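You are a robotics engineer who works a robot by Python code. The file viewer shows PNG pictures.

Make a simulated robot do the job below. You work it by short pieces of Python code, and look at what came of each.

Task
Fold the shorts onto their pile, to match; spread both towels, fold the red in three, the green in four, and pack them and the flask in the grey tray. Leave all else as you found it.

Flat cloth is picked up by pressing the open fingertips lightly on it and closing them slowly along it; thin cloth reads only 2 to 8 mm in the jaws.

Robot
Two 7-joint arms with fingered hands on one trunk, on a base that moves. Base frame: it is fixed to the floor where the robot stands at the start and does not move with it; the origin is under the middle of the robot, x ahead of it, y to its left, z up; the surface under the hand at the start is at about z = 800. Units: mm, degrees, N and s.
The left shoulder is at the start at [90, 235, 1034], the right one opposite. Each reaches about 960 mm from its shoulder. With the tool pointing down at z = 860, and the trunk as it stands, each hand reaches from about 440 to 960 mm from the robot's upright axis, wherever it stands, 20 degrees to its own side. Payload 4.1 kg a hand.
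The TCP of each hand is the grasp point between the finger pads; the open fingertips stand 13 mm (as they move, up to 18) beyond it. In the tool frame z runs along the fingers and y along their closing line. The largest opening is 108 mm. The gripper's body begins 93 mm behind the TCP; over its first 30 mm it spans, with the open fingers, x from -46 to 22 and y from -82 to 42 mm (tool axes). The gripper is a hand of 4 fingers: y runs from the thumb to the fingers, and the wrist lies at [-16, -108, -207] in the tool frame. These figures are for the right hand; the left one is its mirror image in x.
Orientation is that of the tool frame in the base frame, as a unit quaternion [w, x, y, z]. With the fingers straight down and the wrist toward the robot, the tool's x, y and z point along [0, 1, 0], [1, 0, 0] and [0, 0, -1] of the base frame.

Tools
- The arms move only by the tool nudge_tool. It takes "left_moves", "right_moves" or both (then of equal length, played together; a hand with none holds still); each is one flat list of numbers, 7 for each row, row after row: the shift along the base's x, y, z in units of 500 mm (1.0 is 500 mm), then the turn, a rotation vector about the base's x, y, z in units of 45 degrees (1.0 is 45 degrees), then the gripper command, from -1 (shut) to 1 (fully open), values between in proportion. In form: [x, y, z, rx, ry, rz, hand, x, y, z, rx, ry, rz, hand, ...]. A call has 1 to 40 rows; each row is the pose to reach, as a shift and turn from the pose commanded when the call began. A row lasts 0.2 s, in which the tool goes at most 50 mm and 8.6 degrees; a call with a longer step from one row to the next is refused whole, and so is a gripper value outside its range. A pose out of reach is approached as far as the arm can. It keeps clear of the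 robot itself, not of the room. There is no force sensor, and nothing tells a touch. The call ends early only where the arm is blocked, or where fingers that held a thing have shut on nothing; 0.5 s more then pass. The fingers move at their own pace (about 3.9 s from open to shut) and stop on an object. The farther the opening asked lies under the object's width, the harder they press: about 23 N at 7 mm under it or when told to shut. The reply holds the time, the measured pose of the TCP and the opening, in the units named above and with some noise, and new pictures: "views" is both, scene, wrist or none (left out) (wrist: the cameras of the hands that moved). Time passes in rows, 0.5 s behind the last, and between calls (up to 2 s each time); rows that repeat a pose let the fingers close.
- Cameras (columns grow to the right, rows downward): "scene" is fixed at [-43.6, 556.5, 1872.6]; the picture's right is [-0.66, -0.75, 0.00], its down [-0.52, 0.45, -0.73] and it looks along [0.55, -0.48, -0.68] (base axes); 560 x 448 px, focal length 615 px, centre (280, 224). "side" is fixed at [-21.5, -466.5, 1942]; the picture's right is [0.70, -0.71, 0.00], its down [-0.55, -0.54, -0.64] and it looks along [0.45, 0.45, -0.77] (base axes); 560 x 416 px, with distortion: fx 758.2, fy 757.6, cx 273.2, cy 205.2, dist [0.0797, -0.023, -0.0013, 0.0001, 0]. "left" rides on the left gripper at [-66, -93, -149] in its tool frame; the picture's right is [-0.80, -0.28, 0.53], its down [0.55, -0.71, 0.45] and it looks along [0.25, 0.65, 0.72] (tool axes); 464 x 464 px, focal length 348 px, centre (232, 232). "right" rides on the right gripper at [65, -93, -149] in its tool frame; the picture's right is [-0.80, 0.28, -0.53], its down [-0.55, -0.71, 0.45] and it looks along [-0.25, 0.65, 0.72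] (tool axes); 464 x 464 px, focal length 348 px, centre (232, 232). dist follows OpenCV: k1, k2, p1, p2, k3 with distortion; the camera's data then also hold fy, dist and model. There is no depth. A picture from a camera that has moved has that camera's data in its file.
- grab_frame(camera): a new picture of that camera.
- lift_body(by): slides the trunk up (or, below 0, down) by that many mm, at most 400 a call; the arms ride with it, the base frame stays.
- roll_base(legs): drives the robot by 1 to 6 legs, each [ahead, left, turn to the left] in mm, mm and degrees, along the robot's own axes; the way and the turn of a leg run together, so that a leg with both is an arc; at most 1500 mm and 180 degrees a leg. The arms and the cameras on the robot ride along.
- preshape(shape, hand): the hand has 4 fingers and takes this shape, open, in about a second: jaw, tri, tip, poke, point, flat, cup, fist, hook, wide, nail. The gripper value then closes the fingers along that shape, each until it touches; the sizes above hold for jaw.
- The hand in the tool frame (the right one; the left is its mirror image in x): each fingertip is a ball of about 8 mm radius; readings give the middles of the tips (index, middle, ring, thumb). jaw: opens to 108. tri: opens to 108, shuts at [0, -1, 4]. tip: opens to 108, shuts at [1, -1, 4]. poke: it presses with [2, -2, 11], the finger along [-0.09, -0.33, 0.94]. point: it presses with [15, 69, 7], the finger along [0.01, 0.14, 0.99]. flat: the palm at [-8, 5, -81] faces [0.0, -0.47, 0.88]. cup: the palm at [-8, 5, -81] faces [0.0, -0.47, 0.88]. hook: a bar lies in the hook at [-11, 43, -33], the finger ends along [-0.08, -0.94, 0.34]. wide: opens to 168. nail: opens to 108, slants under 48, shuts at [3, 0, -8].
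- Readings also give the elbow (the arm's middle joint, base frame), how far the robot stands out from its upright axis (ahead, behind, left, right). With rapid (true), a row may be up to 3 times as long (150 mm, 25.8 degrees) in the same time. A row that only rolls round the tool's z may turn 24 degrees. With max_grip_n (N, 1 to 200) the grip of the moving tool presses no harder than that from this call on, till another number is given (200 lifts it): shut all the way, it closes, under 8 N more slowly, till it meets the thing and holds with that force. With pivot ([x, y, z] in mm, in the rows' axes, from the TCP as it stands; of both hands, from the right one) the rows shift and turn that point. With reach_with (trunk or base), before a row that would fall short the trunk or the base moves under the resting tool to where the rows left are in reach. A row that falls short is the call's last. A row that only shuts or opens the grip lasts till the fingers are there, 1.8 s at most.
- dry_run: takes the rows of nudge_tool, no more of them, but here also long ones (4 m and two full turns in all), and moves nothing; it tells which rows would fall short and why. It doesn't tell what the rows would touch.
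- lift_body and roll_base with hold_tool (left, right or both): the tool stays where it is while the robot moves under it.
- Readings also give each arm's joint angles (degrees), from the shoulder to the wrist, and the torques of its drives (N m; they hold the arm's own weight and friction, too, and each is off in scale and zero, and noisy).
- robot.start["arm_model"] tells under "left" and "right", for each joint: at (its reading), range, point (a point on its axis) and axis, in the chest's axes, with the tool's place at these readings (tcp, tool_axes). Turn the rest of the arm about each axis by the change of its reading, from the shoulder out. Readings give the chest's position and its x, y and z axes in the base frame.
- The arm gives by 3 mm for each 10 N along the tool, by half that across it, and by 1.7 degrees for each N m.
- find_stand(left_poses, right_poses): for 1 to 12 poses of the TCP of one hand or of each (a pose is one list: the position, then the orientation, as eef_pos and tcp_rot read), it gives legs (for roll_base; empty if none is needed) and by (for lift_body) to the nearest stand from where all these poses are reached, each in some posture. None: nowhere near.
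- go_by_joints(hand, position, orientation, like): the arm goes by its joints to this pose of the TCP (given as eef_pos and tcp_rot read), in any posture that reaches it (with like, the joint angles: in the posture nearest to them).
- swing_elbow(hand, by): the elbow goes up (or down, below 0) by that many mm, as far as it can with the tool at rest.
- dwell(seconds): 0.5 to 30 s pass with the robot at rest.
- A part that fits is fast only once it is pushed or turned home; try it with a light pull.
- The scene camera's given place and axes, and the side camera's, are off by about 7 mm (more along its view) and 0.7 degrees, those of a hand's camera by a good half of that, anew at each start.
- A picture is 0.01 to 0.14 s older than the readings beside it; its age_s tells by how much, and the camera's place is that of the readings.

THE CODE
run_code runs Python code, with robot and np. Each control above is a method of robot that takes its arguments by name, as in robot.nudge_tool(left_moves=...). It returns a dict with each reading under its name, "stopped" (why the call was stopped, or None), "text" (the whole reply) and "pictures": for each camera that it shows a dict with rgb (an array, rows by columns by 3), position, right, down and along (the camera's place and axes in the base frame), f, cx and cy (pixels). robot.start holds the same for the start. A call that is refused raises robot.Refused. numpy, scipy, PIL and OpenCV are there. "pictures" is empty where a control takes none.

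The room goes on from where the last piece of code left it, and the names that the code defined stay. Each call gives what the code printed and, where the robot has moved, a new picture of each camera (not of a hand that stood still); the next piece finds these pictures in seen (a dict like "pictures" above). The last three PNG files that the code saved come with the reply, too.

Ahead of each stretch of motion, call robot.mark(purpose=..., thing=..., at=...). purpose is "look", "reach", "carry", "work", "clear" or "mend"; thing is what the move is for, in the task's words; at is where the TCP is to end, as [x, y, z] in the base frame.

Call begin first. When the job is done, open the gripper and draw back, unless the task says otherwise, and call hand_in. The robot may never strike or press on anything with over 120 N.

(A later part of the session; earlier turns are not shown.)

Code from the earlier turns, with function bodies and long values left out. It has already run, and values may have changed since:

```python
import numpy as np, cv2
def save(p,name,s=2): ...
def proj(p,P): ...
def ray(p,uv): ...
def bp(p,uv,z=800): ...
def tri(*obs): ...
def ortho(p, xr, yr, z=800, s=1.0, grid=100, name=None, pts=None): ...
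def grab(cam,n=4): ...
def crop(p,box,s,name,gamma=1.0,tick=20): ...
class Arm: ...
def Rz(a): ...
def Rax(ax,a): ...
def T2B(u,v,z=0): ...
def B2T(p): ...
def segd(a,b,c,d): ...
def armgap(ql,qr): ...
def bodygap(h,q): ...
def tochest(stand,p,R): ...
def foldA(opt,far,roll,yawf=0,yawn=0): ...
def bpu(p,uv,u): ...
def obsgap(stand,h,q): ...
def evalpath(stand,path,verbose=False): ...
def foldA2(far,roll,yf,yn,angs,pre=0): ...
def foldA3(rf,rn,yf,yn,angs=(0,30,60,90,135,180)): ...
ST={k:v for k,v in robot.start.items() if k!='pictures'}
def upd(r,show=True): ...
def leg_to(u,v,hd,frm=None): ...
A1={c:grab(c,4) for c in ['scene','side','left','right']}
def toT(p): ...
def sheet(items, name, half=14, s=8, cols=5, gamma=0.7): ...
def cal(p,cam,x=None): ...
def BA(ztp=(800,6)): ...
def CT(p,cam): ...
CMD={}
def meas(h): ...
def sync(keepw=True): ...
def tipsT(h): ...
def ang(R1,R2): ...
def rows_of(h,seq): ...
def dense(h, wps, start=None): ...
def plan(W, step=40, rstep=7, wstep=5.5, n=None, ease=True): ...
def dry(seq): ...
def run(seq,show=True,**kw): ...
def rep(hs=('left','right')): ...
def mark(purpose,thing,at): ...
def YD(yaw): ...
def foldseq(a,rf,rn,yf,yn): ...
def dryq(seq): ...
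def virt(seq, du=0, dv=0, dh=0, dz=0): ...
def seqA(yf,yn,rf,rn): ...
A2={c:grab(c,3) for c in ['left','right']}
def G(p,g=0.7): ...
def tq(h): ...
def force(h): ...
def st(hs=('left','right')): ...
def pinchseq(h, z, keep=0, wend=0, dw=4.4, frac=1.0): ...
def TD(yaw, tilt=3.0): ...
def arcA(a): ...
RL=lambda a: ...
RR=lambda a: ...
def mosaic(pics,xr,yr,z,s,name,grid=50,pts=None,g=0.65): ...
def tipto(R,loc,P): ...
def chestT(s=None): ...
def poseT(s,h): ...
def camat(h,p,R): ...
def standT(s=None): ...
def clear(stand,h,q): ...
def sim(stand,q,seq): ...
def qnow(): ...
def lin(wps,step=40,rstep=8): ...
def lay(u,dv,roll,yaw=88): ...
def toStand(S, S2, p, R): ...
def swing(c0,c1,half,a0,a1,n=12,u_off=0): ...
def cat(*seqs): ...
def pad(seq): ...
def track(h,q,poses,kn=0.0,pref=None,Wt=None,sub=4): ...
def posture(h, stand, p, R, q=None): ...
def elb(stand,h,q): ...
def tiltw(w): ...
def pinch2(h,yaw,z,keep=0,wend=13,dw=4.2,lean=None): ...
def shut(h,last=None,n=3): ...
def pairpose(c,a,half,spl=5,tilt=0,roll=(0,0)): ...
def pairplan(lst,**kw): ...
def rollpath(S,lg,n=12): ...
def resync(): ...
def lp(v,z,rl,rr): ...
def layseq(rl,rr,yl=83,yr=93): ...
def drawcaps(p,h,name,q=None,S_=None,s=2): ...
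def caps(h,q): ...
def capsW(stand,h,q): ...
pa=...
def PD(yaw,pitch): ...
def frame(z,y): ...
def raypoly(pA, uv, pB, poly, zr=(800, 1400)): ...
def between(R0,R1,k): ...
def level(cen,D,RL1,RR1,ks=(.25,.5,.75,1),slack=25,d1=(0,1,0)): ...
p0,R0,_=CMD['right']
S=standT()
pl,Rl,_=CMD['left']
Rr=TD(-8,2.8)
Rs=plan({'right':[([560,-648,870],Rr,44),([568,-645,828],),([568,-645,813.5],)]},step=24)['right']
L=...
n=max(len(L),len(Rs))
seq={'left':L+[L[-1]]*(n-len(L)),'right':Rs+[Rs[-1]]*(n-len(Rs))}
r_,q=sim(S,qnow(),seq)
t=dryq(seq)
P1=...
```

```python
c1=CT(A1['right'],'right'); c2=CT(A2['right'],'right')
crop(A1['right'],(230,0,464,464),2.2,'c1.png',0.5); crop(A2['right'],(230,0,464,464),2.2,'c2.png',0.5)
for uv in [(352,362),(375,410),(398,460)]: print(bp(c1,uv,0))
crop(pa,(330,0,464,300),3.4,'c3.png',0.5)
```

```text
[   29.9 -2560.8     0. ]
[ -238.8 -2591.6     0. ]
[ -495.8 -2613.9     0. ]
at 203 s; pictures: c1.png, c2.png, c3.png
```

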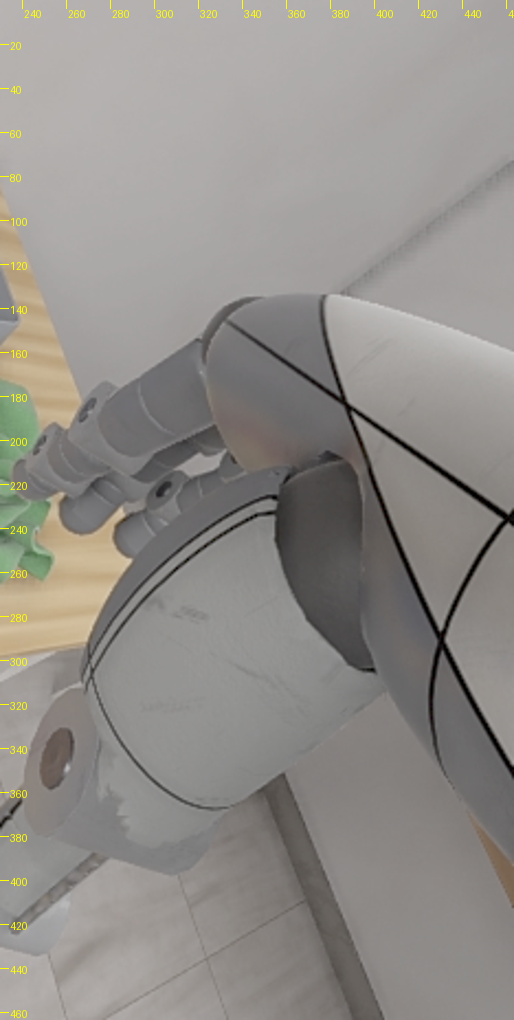

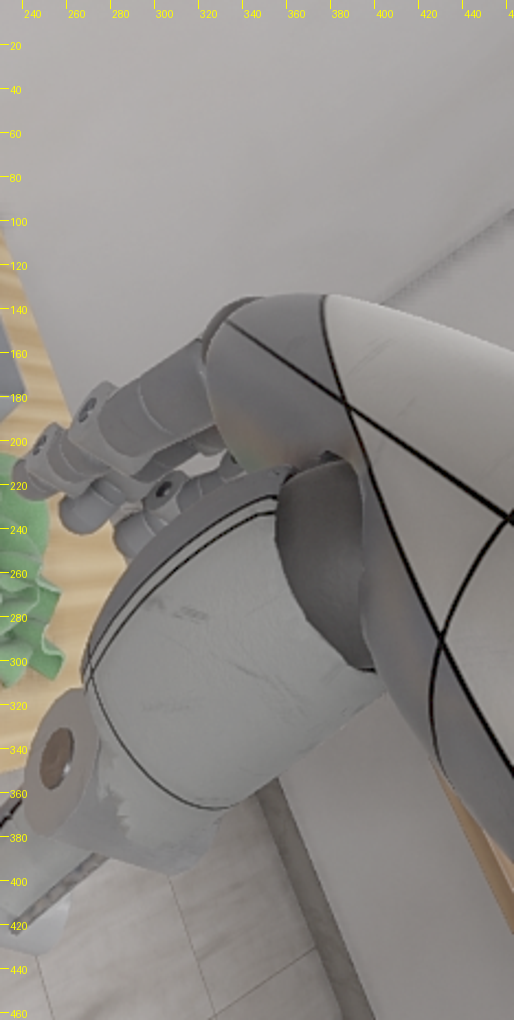

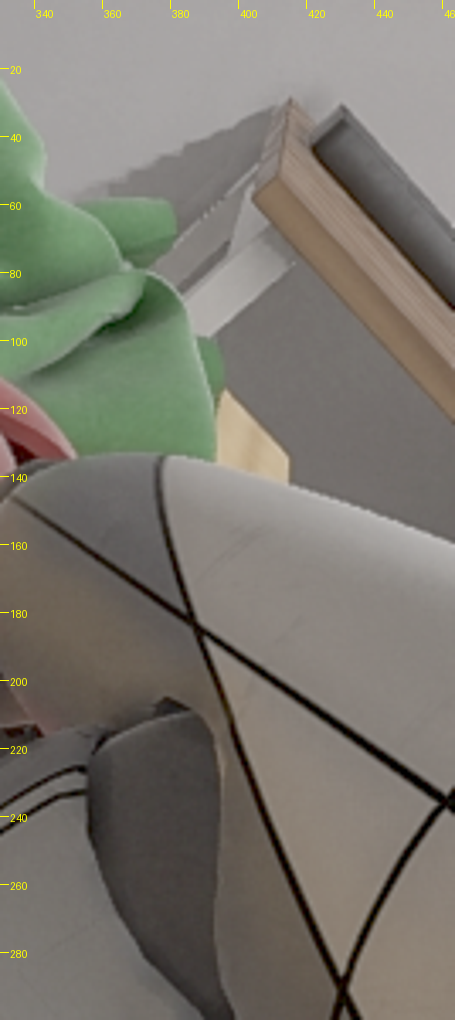

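```python
S=standT(); S5=(-90,-1020,0,S[3])
pre={'left':([600,-1130,975],TD(0,2)),'right':([600,-1420,1010],TD(10,5))}
tl,tr=[toStand(S5,S,*pre[h]) for h in('left','right')]
seq=plan({'left':[(tl[0],tl[1],84)],'right':[(tr[0],tr[1],64)]},step=44)
r_,q=sim(S,qnow(),seq); print(r_,[np.degrees(q[h]).round() for h in q],[elb(S,h,q[h]) for h in q]); t=dryq(seq); print(len(seq['left']),t)
if 'every' in t and r_['flask']>30:
    mark('reach','green towel',[630,-1155,812])
    r=run(seq,show=False)
    B4={c:grab(c,3) for c in('scene','side','left','right')}
    r=upd(robot.roll_base(legs=[leg_to(*S5[:3])]),False); print(r['stopped']); sync(); rep(); print(standT())
    B5={c:grab(c,3) for c in('scene','side','left','right')}
    mosaic([('scene',B5['scene'])],(320,780),(-760,40),804,1.6,'o1.png')
    mosaic([('left',B5['left']),('right',B5['right'])],(380,780),(-1480,-1080),805,1.75,'o2.png')
```

```text
{'err': 0, 'flask': 172, 'table': 186, 'shelf': 999, 'wall': 397, 'arms': 138, 'body': 283, 'ext': 584} [array([ 82.,  19., -75.,  91.,  44., -86.,  89.]), array([ 100.,   84., -118.,  109.,   64.,  -27.,   55.])] [array([ 379.4, -179.4, 1153.8]), array([ 182.1, -965.5, 1325. ])]
10 every row is in reach
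None
t 209.6 chest z 1181.4
  left [  607.5 -1116.6   974.7] err [0. 0. 0.] 0.0deg w 85.5 q [ 82.  20. -75.  92.  44. -86.  89.] elb [ 383.3 -774.  1156. ]
  right [  613.8 -1406.4  1009. ] err [0. 0. 0.] 0.0deg w 63.0 q [ 104.   84. -121.  110.   63.  -26.   57.] elb [  190.9 -1563.3  1333. ]
(np.float64(-84.19865893689315), np.float64(-1019.5081784042875), 1.1000000000000014, 1181.4)
at 210 s; pictures: scene, right, left, side, o1.png, o2.png
```

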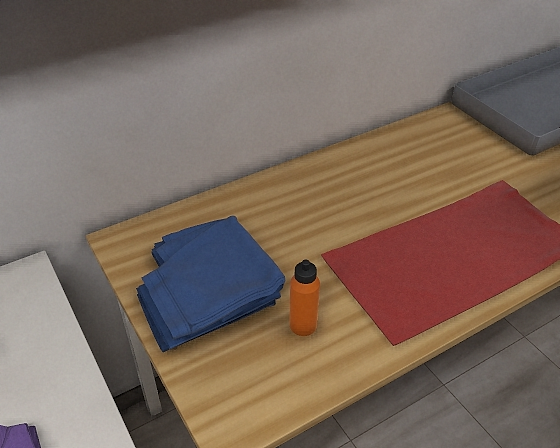

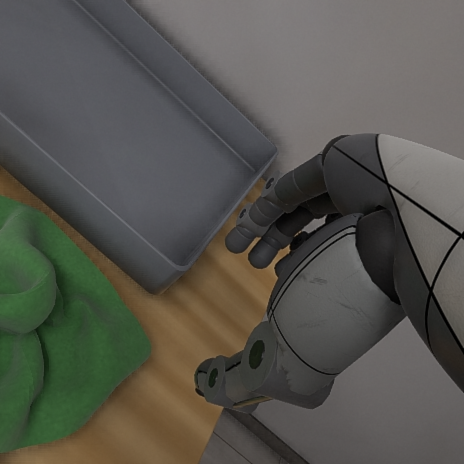

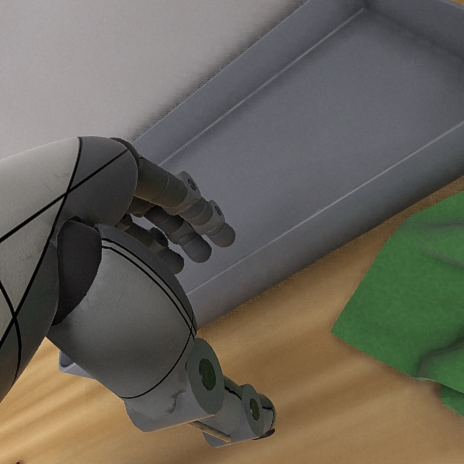

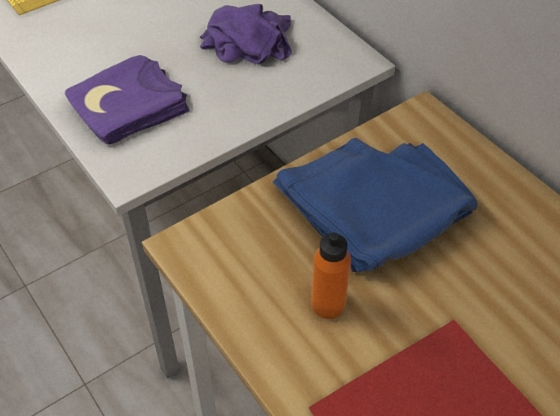

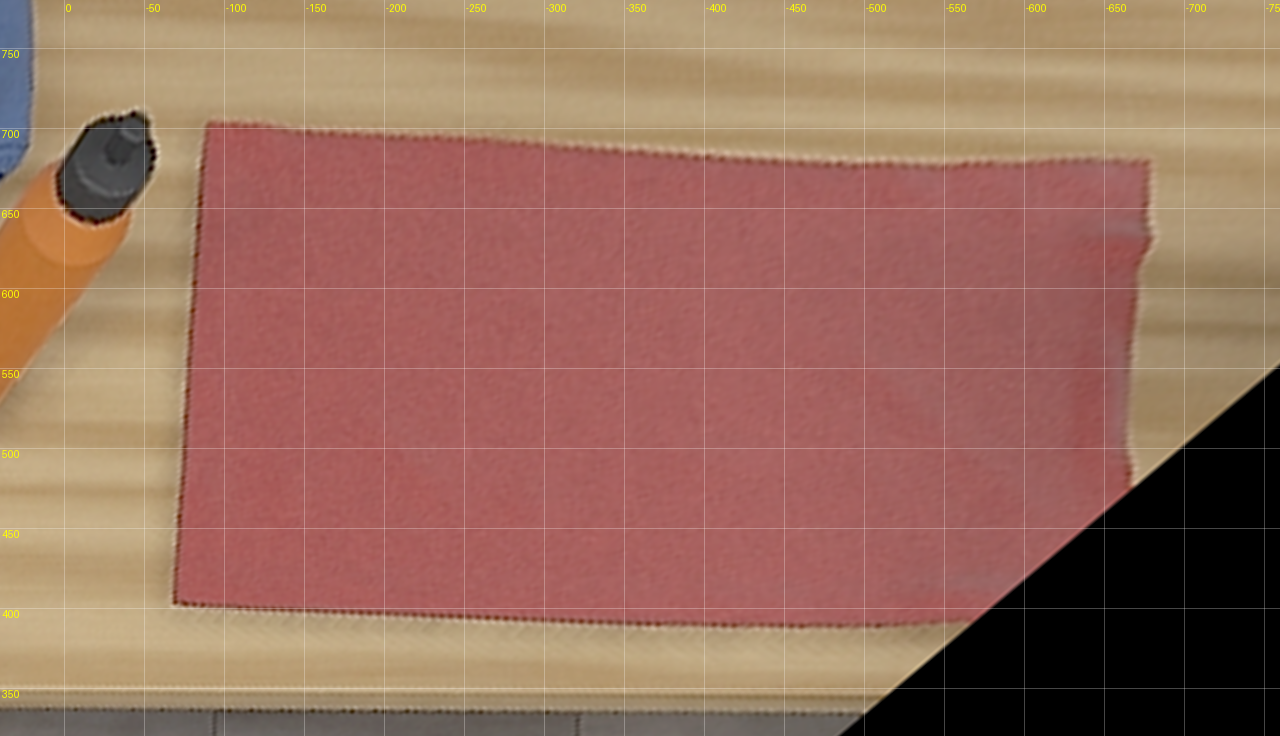

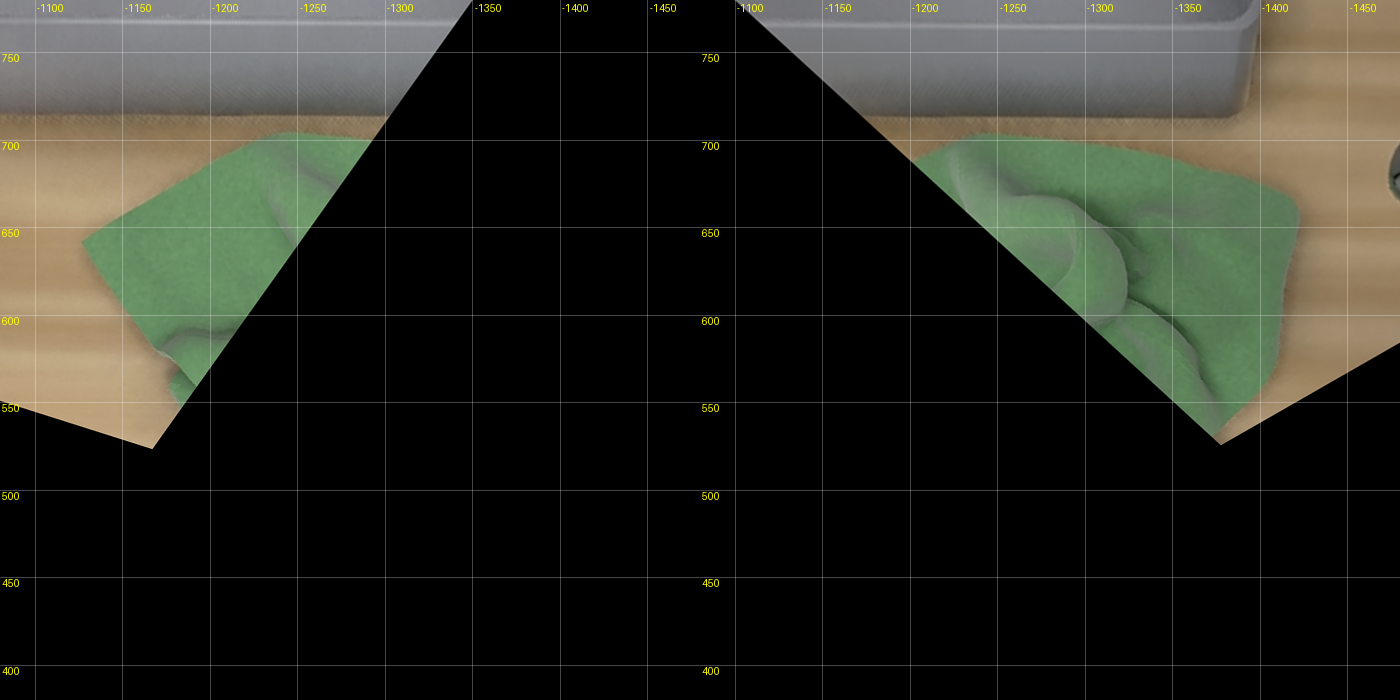

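```python
S=standT(); yaw=-13; w0=58; R=TD(yaw,tiltw(w0)+.3)
c=np.array([642,-1127,0.])+50*np.array([-.22,-.975,0]); print(c)
seq=plan({'left':[(c+[-4,6,880],R,w0+6),(c+[0,0,828],R,w0),(c+[0,0,812],)]},step=26)
seq['left'].insert(-1,seq['left'][-2])
r_,q=sim(S,qnow(),seq); t=dryq(seq); print(len(seq['left']),r_,t)
if 'every' in t:
    r=run(seq,show=False); st(['left']); print(tipsT('left'))
    pa=grab('left',1)
    mark('work','green towel',[560,-960,1400])
    r=run({'left':pinch2('left',yaw,812,keep=0,wend=16)},show=False); st(['left']); print(tipsT('left'))
    p=grab('left',1); crop(pa,(130,180,400,464),3,'c2.png',0.55); crop(p,(130,180,400,464),3,'c1.png',0.55)
```

```text
[  631.  -1175.8     0. ]
9 {'err': 0, 'flask': 794, 'table': 64, 'shelf': 999, 'wall': 397, 'arms': 133, 'body': 261, 'ext': 652} every row is in reach
  left cmd z 812.0 err [-0.1 -0.1  3.8] w 58.2 tipz [4.2, 3.8, 0.2, 2.4] F [-3.5  3.6 28.1]
[[  664.4 -1192.    812.9]
 [  669.1 -1174.6   813.4]
 [  674.1 -1157.1   817.1]
 [  595.9 -1163.    812. ]]
  left cmd z 810.6 err [-0.1  0.3  2. ] w 16.2 tipz [3.3, 1.6, 1.2, -0.7] F [-4.2  3.6 30.4]
[[  641.8 -1186.4   810.5]
 [  646.3 -1168.7   812.2]
 [  651.  -1151.4   812.6]
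 [  627.4 -1176.1   813. ]]
at 214 s; pictures: scene, left, side, c2.png, c1.png
```

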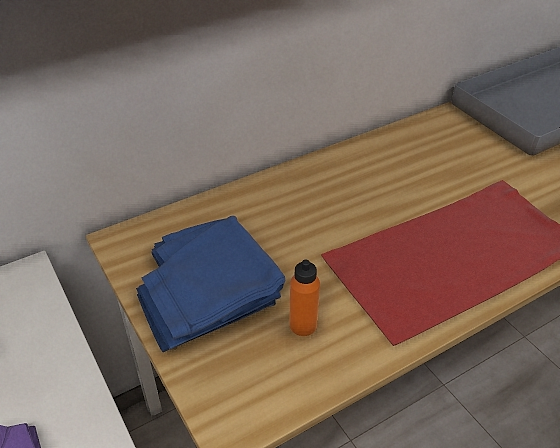

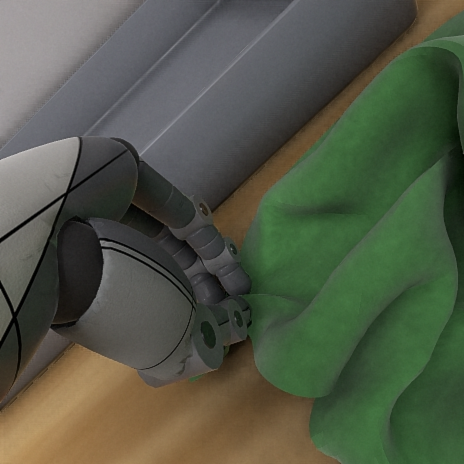

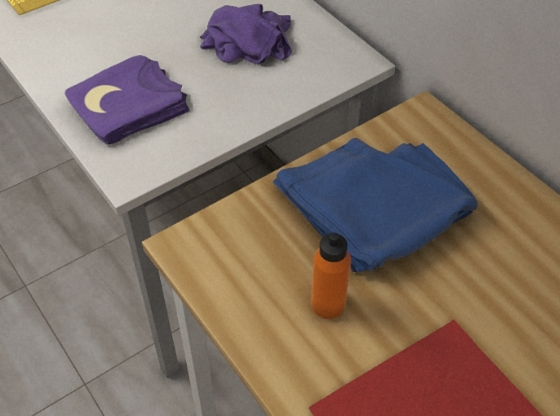

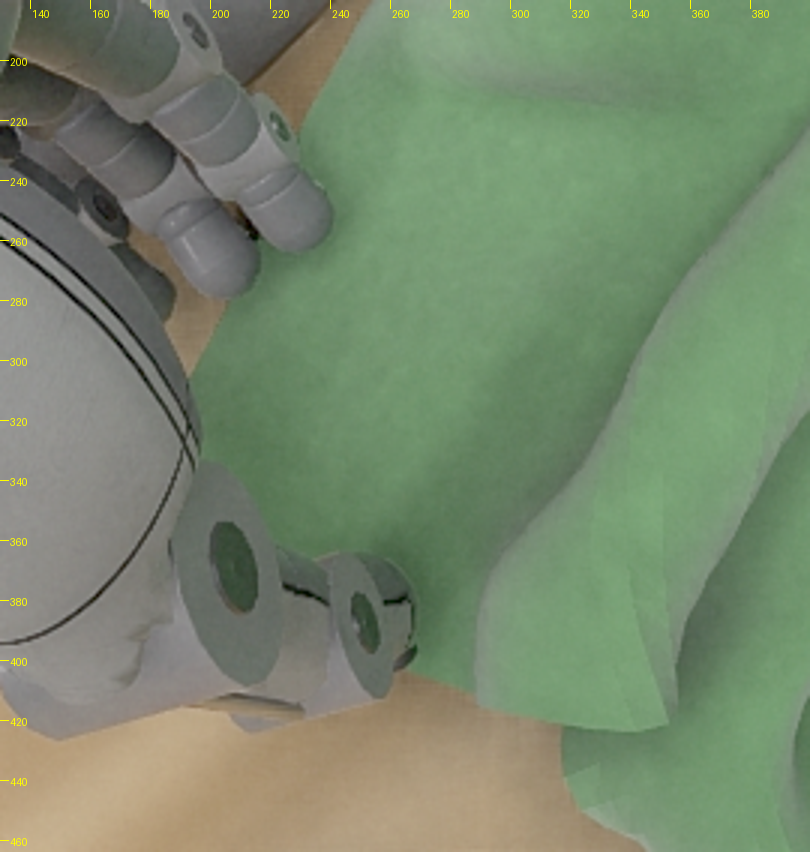

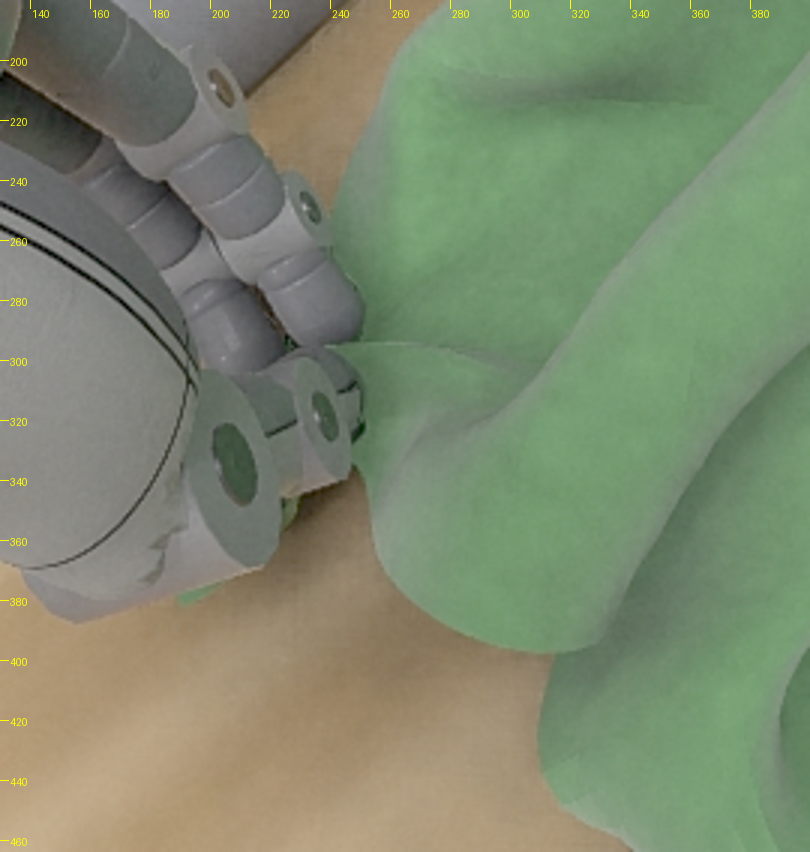

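```python
r=run({'left':shut('left',n=2)},show=False); st(['left']); print(ST['left_fingertips'])
r=run(plan({'left':[(CMD['left'][0]+[0,0,45],)]},step=12)); print(ST['left_fingertips'])
p=grab('left',1); crop(p,(130,180,400,464),3,'c1.png',0.55)
```

```text
left cmd z 810.6 err [0.1 0.3 2.9] w 10.5 tipz [3.4, 2.8, 0.9, -0.2] F [-4.5  5.  29.3]
[[-6.5, 12.1, 3.4], [9.8, 12.1, 2.8], [28.2, 8.8, 0.9], [-2.3, -3.7, -0.2]]
t 217.9 chest z 1181.5
  left [  631.  -1174.1   855.3] err [-0.   1.6 -0.3] 0.2deg w 3.6 q [ 75.  11. -82.  76.  33. -65.  80.] elb [ 367.5 -817.4 1087. ]
[[-11.3, 11.3, 3.6], [10.3, 11.6, 4.8], [27.3, 5.5, 1.6], [-1.5, -2.0, 1.1]]
at 218 s; pictures: scene, left, side, c1.png
```

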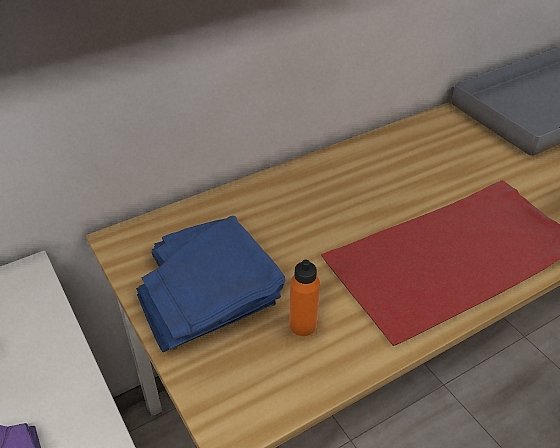

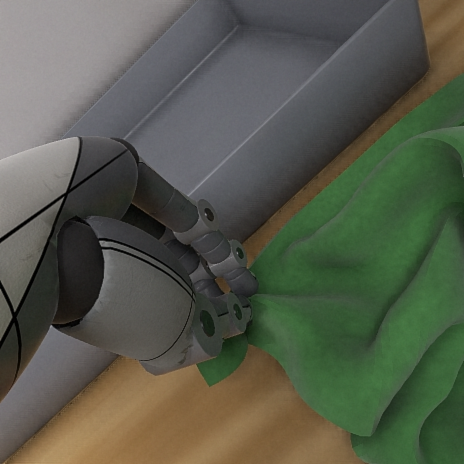

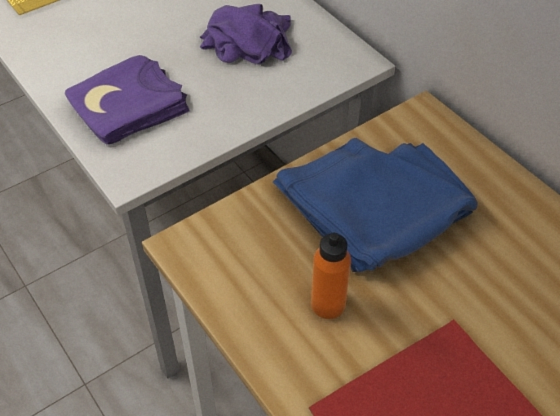

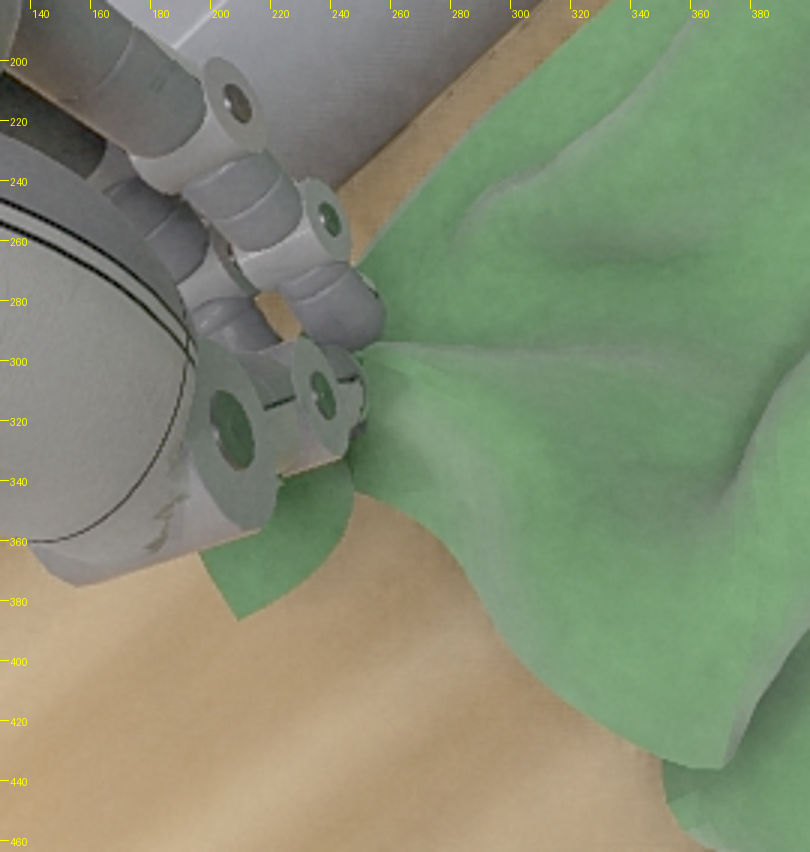

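```python
S=standT(); RRs=frame([0.15,1,-0.35],[1,-0.15,0])
seq=plan({'left':[([612,-1170,1080],TD(-13,15)),([590,-1100,1330],TD(-13,35)),([570,-990,1440],TD(-10,48))],
          'right':[([590,-1430,1040],Rax([1,0,0],20)@TD(10,3)),([560,-1390,1075],Rax([1,0,0],46)@TD(8,0)),([520,-1290,1090],RRs)]},step=30)
r_,q=sim(S,qnow(),seq); t=dryq(seq); print(len(seq['right']),r_,t,[np.degrees(q[h]).round() for h in q],elb(S,'right',q['right']))
if 'every' in t and min(r_['shelf'],r_['table'])>30:
    r=run(seq); upd(robot.dwell(seconds=1.5),False)
    G1={c:grab(c,2) for c in('left','right')}
    crop(G1['right'],(0,130,330,464),3,'c1.png',0.55)
```

```text
23 {'err': 0, 'flask': 729, 'table': 122, 'shelf': 999, 'wall': 403, 'arms': 162, 'body': 233, 'ext': 627} every row is in reach [array([100.,  48., -54., 114.,  34., -85.,  74.]), array([ 61.,  97., -67., 120., 162.,  -5.,  12.])] [  104.  -1617.7  1270.8]
t 223.9 chest z 1181.8
  left [ 569.6 -987.  1440.3] err [-0.4  3.   0.3] 0.4deg w 1.7 q [102.  50. -55. 115.  36. -84.  76.] elb [ 324.6 -627.9 1343. ]
  right [  519.8 -1287.8  1090.8] err [-0.2  2.2  0.8] 0.2deg w 63.0 q [ 62.  98. -68. 122. 156.  -4.  18.] elb [   99.8 -1617.6  1273. ]
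at 228 s; pictures: scene, right, left, side, c1.png
```

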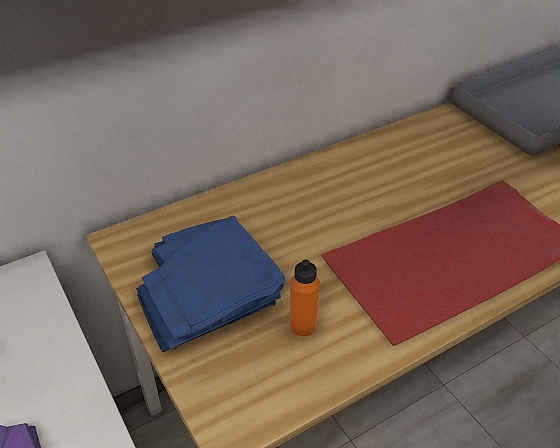

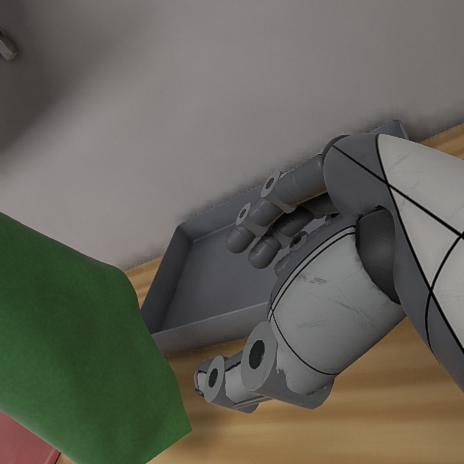

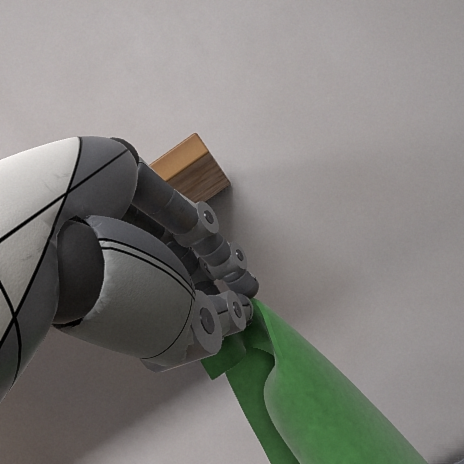

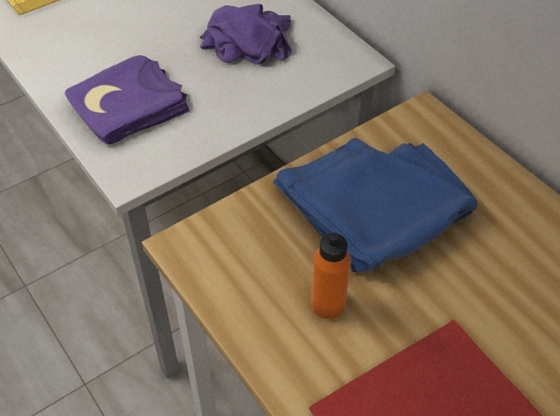

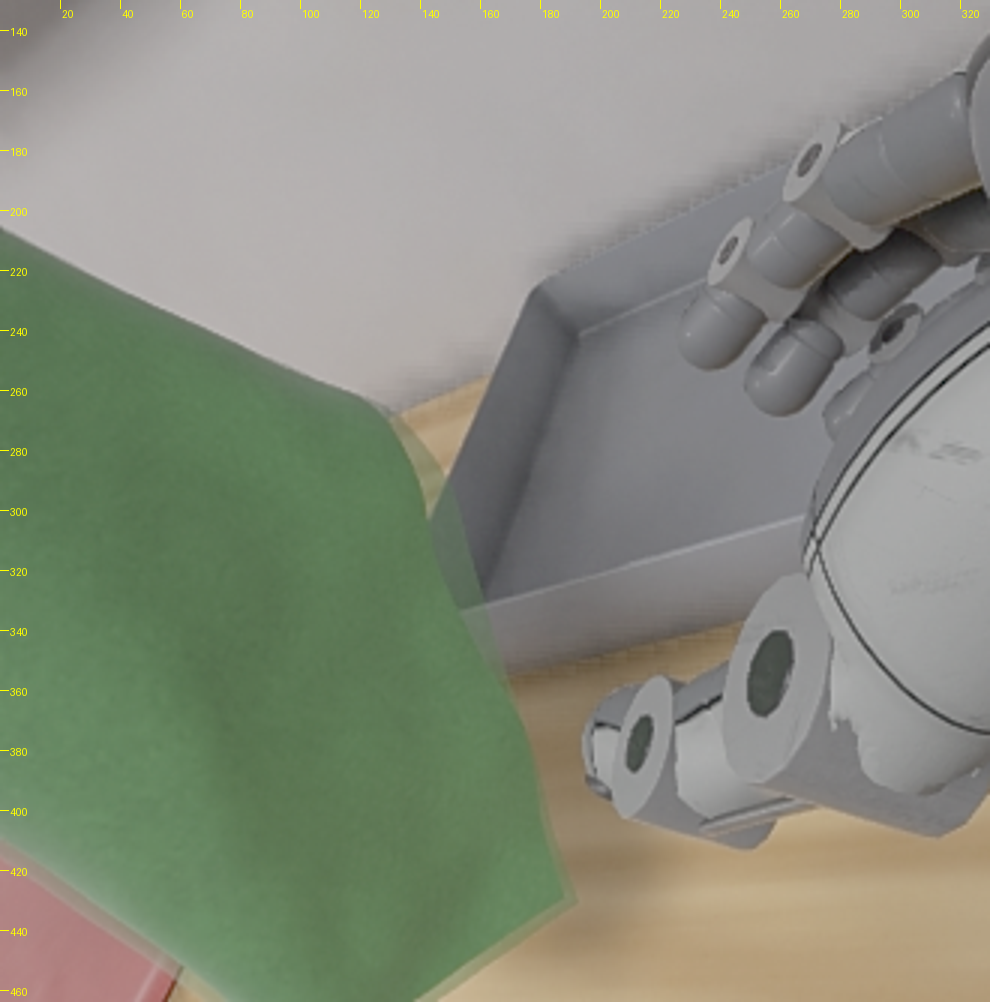

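```python
G1={c:grab(c,1) for c in('left','right')}
cr=CT(G1['right'],'right'); print(cr['position'])
def bpv(p,uv,v):
    o,d=ray(p,uv); return o+d*(v-o[1])/d[1]
for uv in [(0,206),(130,268),(190,431),(140,464),(70,464),(0,410)]: print(uv,[bpv(cr,uv,v) for v in(-1030,-990,-950)])
print('shadow',bp(cr,(200,435),801))
crop(G1['left'],(170,270,464,464),4,'c1.png',0.55); crop(G1['right'],(0,180,280,464),3.3,'c2.png',0.55)
```

```text
[  406.6 -1392.7  1201.7]
(0, 206) [array([  648.6, -1030. ,  1189.5]), array([ 675.3, -990. , 1188.2]), array([ 702. , -950. , 1186.8])]
(130, 268) [array([  697.5, -1030. ,  1026.8]), array([ 729.6, -990. , 1007.6]), array([ 761.7, -950. ,  988.3])]
(190, 431) [array([  559.7, -1030. ,   842.5]), array([ 576.6, -990. ,  802.9]), array([ 593.5, -950. ,  763.3])]
(140, 464) [array([  501.9, -1030. ,   906.8]), array([ 512.4, -990. ,  874.3]), array([ 523. , -950. ,  841.7])]
(70, 464) [array([  476.8, -1030. ,   988.5]), array([ 484.5, -990. ,  965. ]), array([ 492.2, -950. ,  941.5])]
(0, 410) [array([  491.2, -1030. ,  1073.7]), array([ 500.5, -990. , 1059.6]), array([ 509.9, -950. , 1045.5])]
shadow [  570.9 -1009.7   801. ]
at 231 s; pictures: c1.png, c2.png
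```

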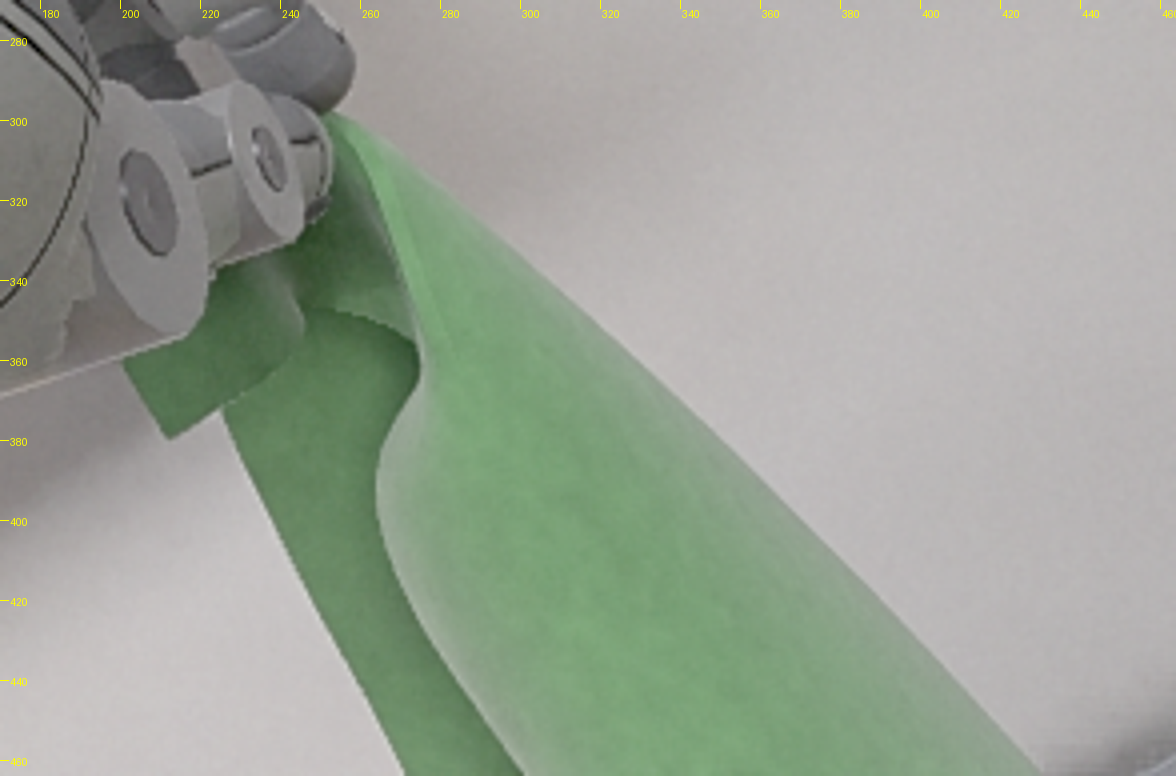

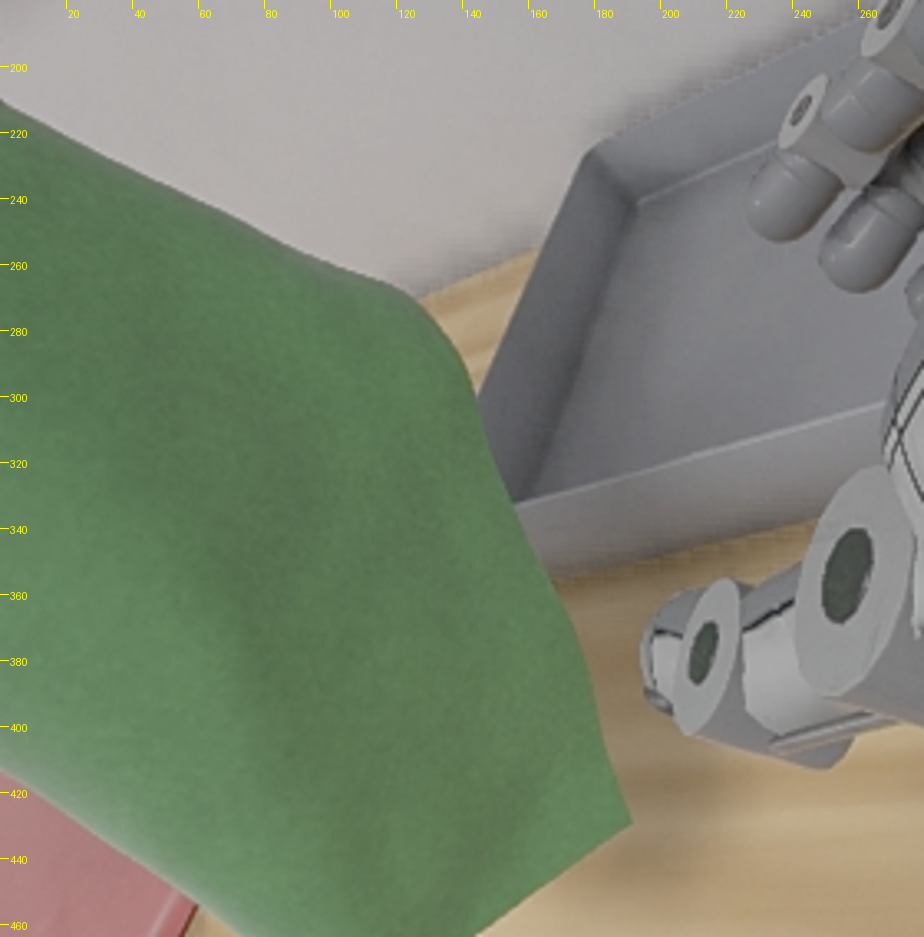

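```python
S=standT(); RRs=frame([-0.12,1,-0.3],[1,0.12,0])
cam=camat('right',[500,-1290,1080],RRs)
for P in ([560,-880,870],[430,-880,1000],[690,-880,1000],[560,-1000,1000],[560,-880,1200]): print(P,proj(cam,P))
seq=plan({'left':[([565,-940,1465],TD(30,46)),([560,-880,1475],TD(72,42))],'right':[([510,-1290,1085],between(CMD['right'][1],RRs,.5)),([500,-1290,1080],RRs)]},step=25,rstep=5)
r_,q=sim(S,qnow(),seq); t=dryq(seq); print(len(seq['right']),r_,t,[np.degrees(q[h]).round() for h in q],elb(S,'left',q['left']))
if 'every' in t and min(r_['shelf'],r_['table'])>30:
    r=run(seq); upd(robot.dwell(seconds=2),False)
    G2={c:grab(c,1) for c in('left','right')}
    crop(G2['right'],(0,130,330,464),3,'c1.png',0.55)
```

```text
[560, -880, 870] [152.5 351.8]
[430, -880, 1000] [ 34.3 392.8]
[690, -880, 1000] [137.2 246.2]
[560, -1000, 1000] [131.5 306.5]
[560, -880, 1200] [-28.5 223.1]
18 {'err': 0, 'flask': 735, 'table': 255, 'shelf': 999, 'wall': 483, 'arms': 351, 'body': 101, 'ext': 657} every row is in reach [array([ 148.,   23., -127.,   72.,   91., -113.,  107.]), array([ 37.,  90., -38., 110., 162., -29.,   6.])] [ 211.8 -866.  1527.2]
t 237.2 chest z 1181.5
  left [ 559.9 -878.7 1474.9] err [-0.1  1.3 -0.1] 0.1deg w 0.8 q [ 147.   25. -124.   73.   88. -116.  107.] elb [ 215.  -850.8 1527. ]
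  right [  499.4 -1287.5  1080.8] err [-0.6  2.5  0.8] 0.3deg w 63.0 q [ 23.  84. -19. 114. 140. -30.  24.] elb [   95.2 -1626.5  1155. ]
at 241 s; pictures: scene, right, left, side, c1.png
```

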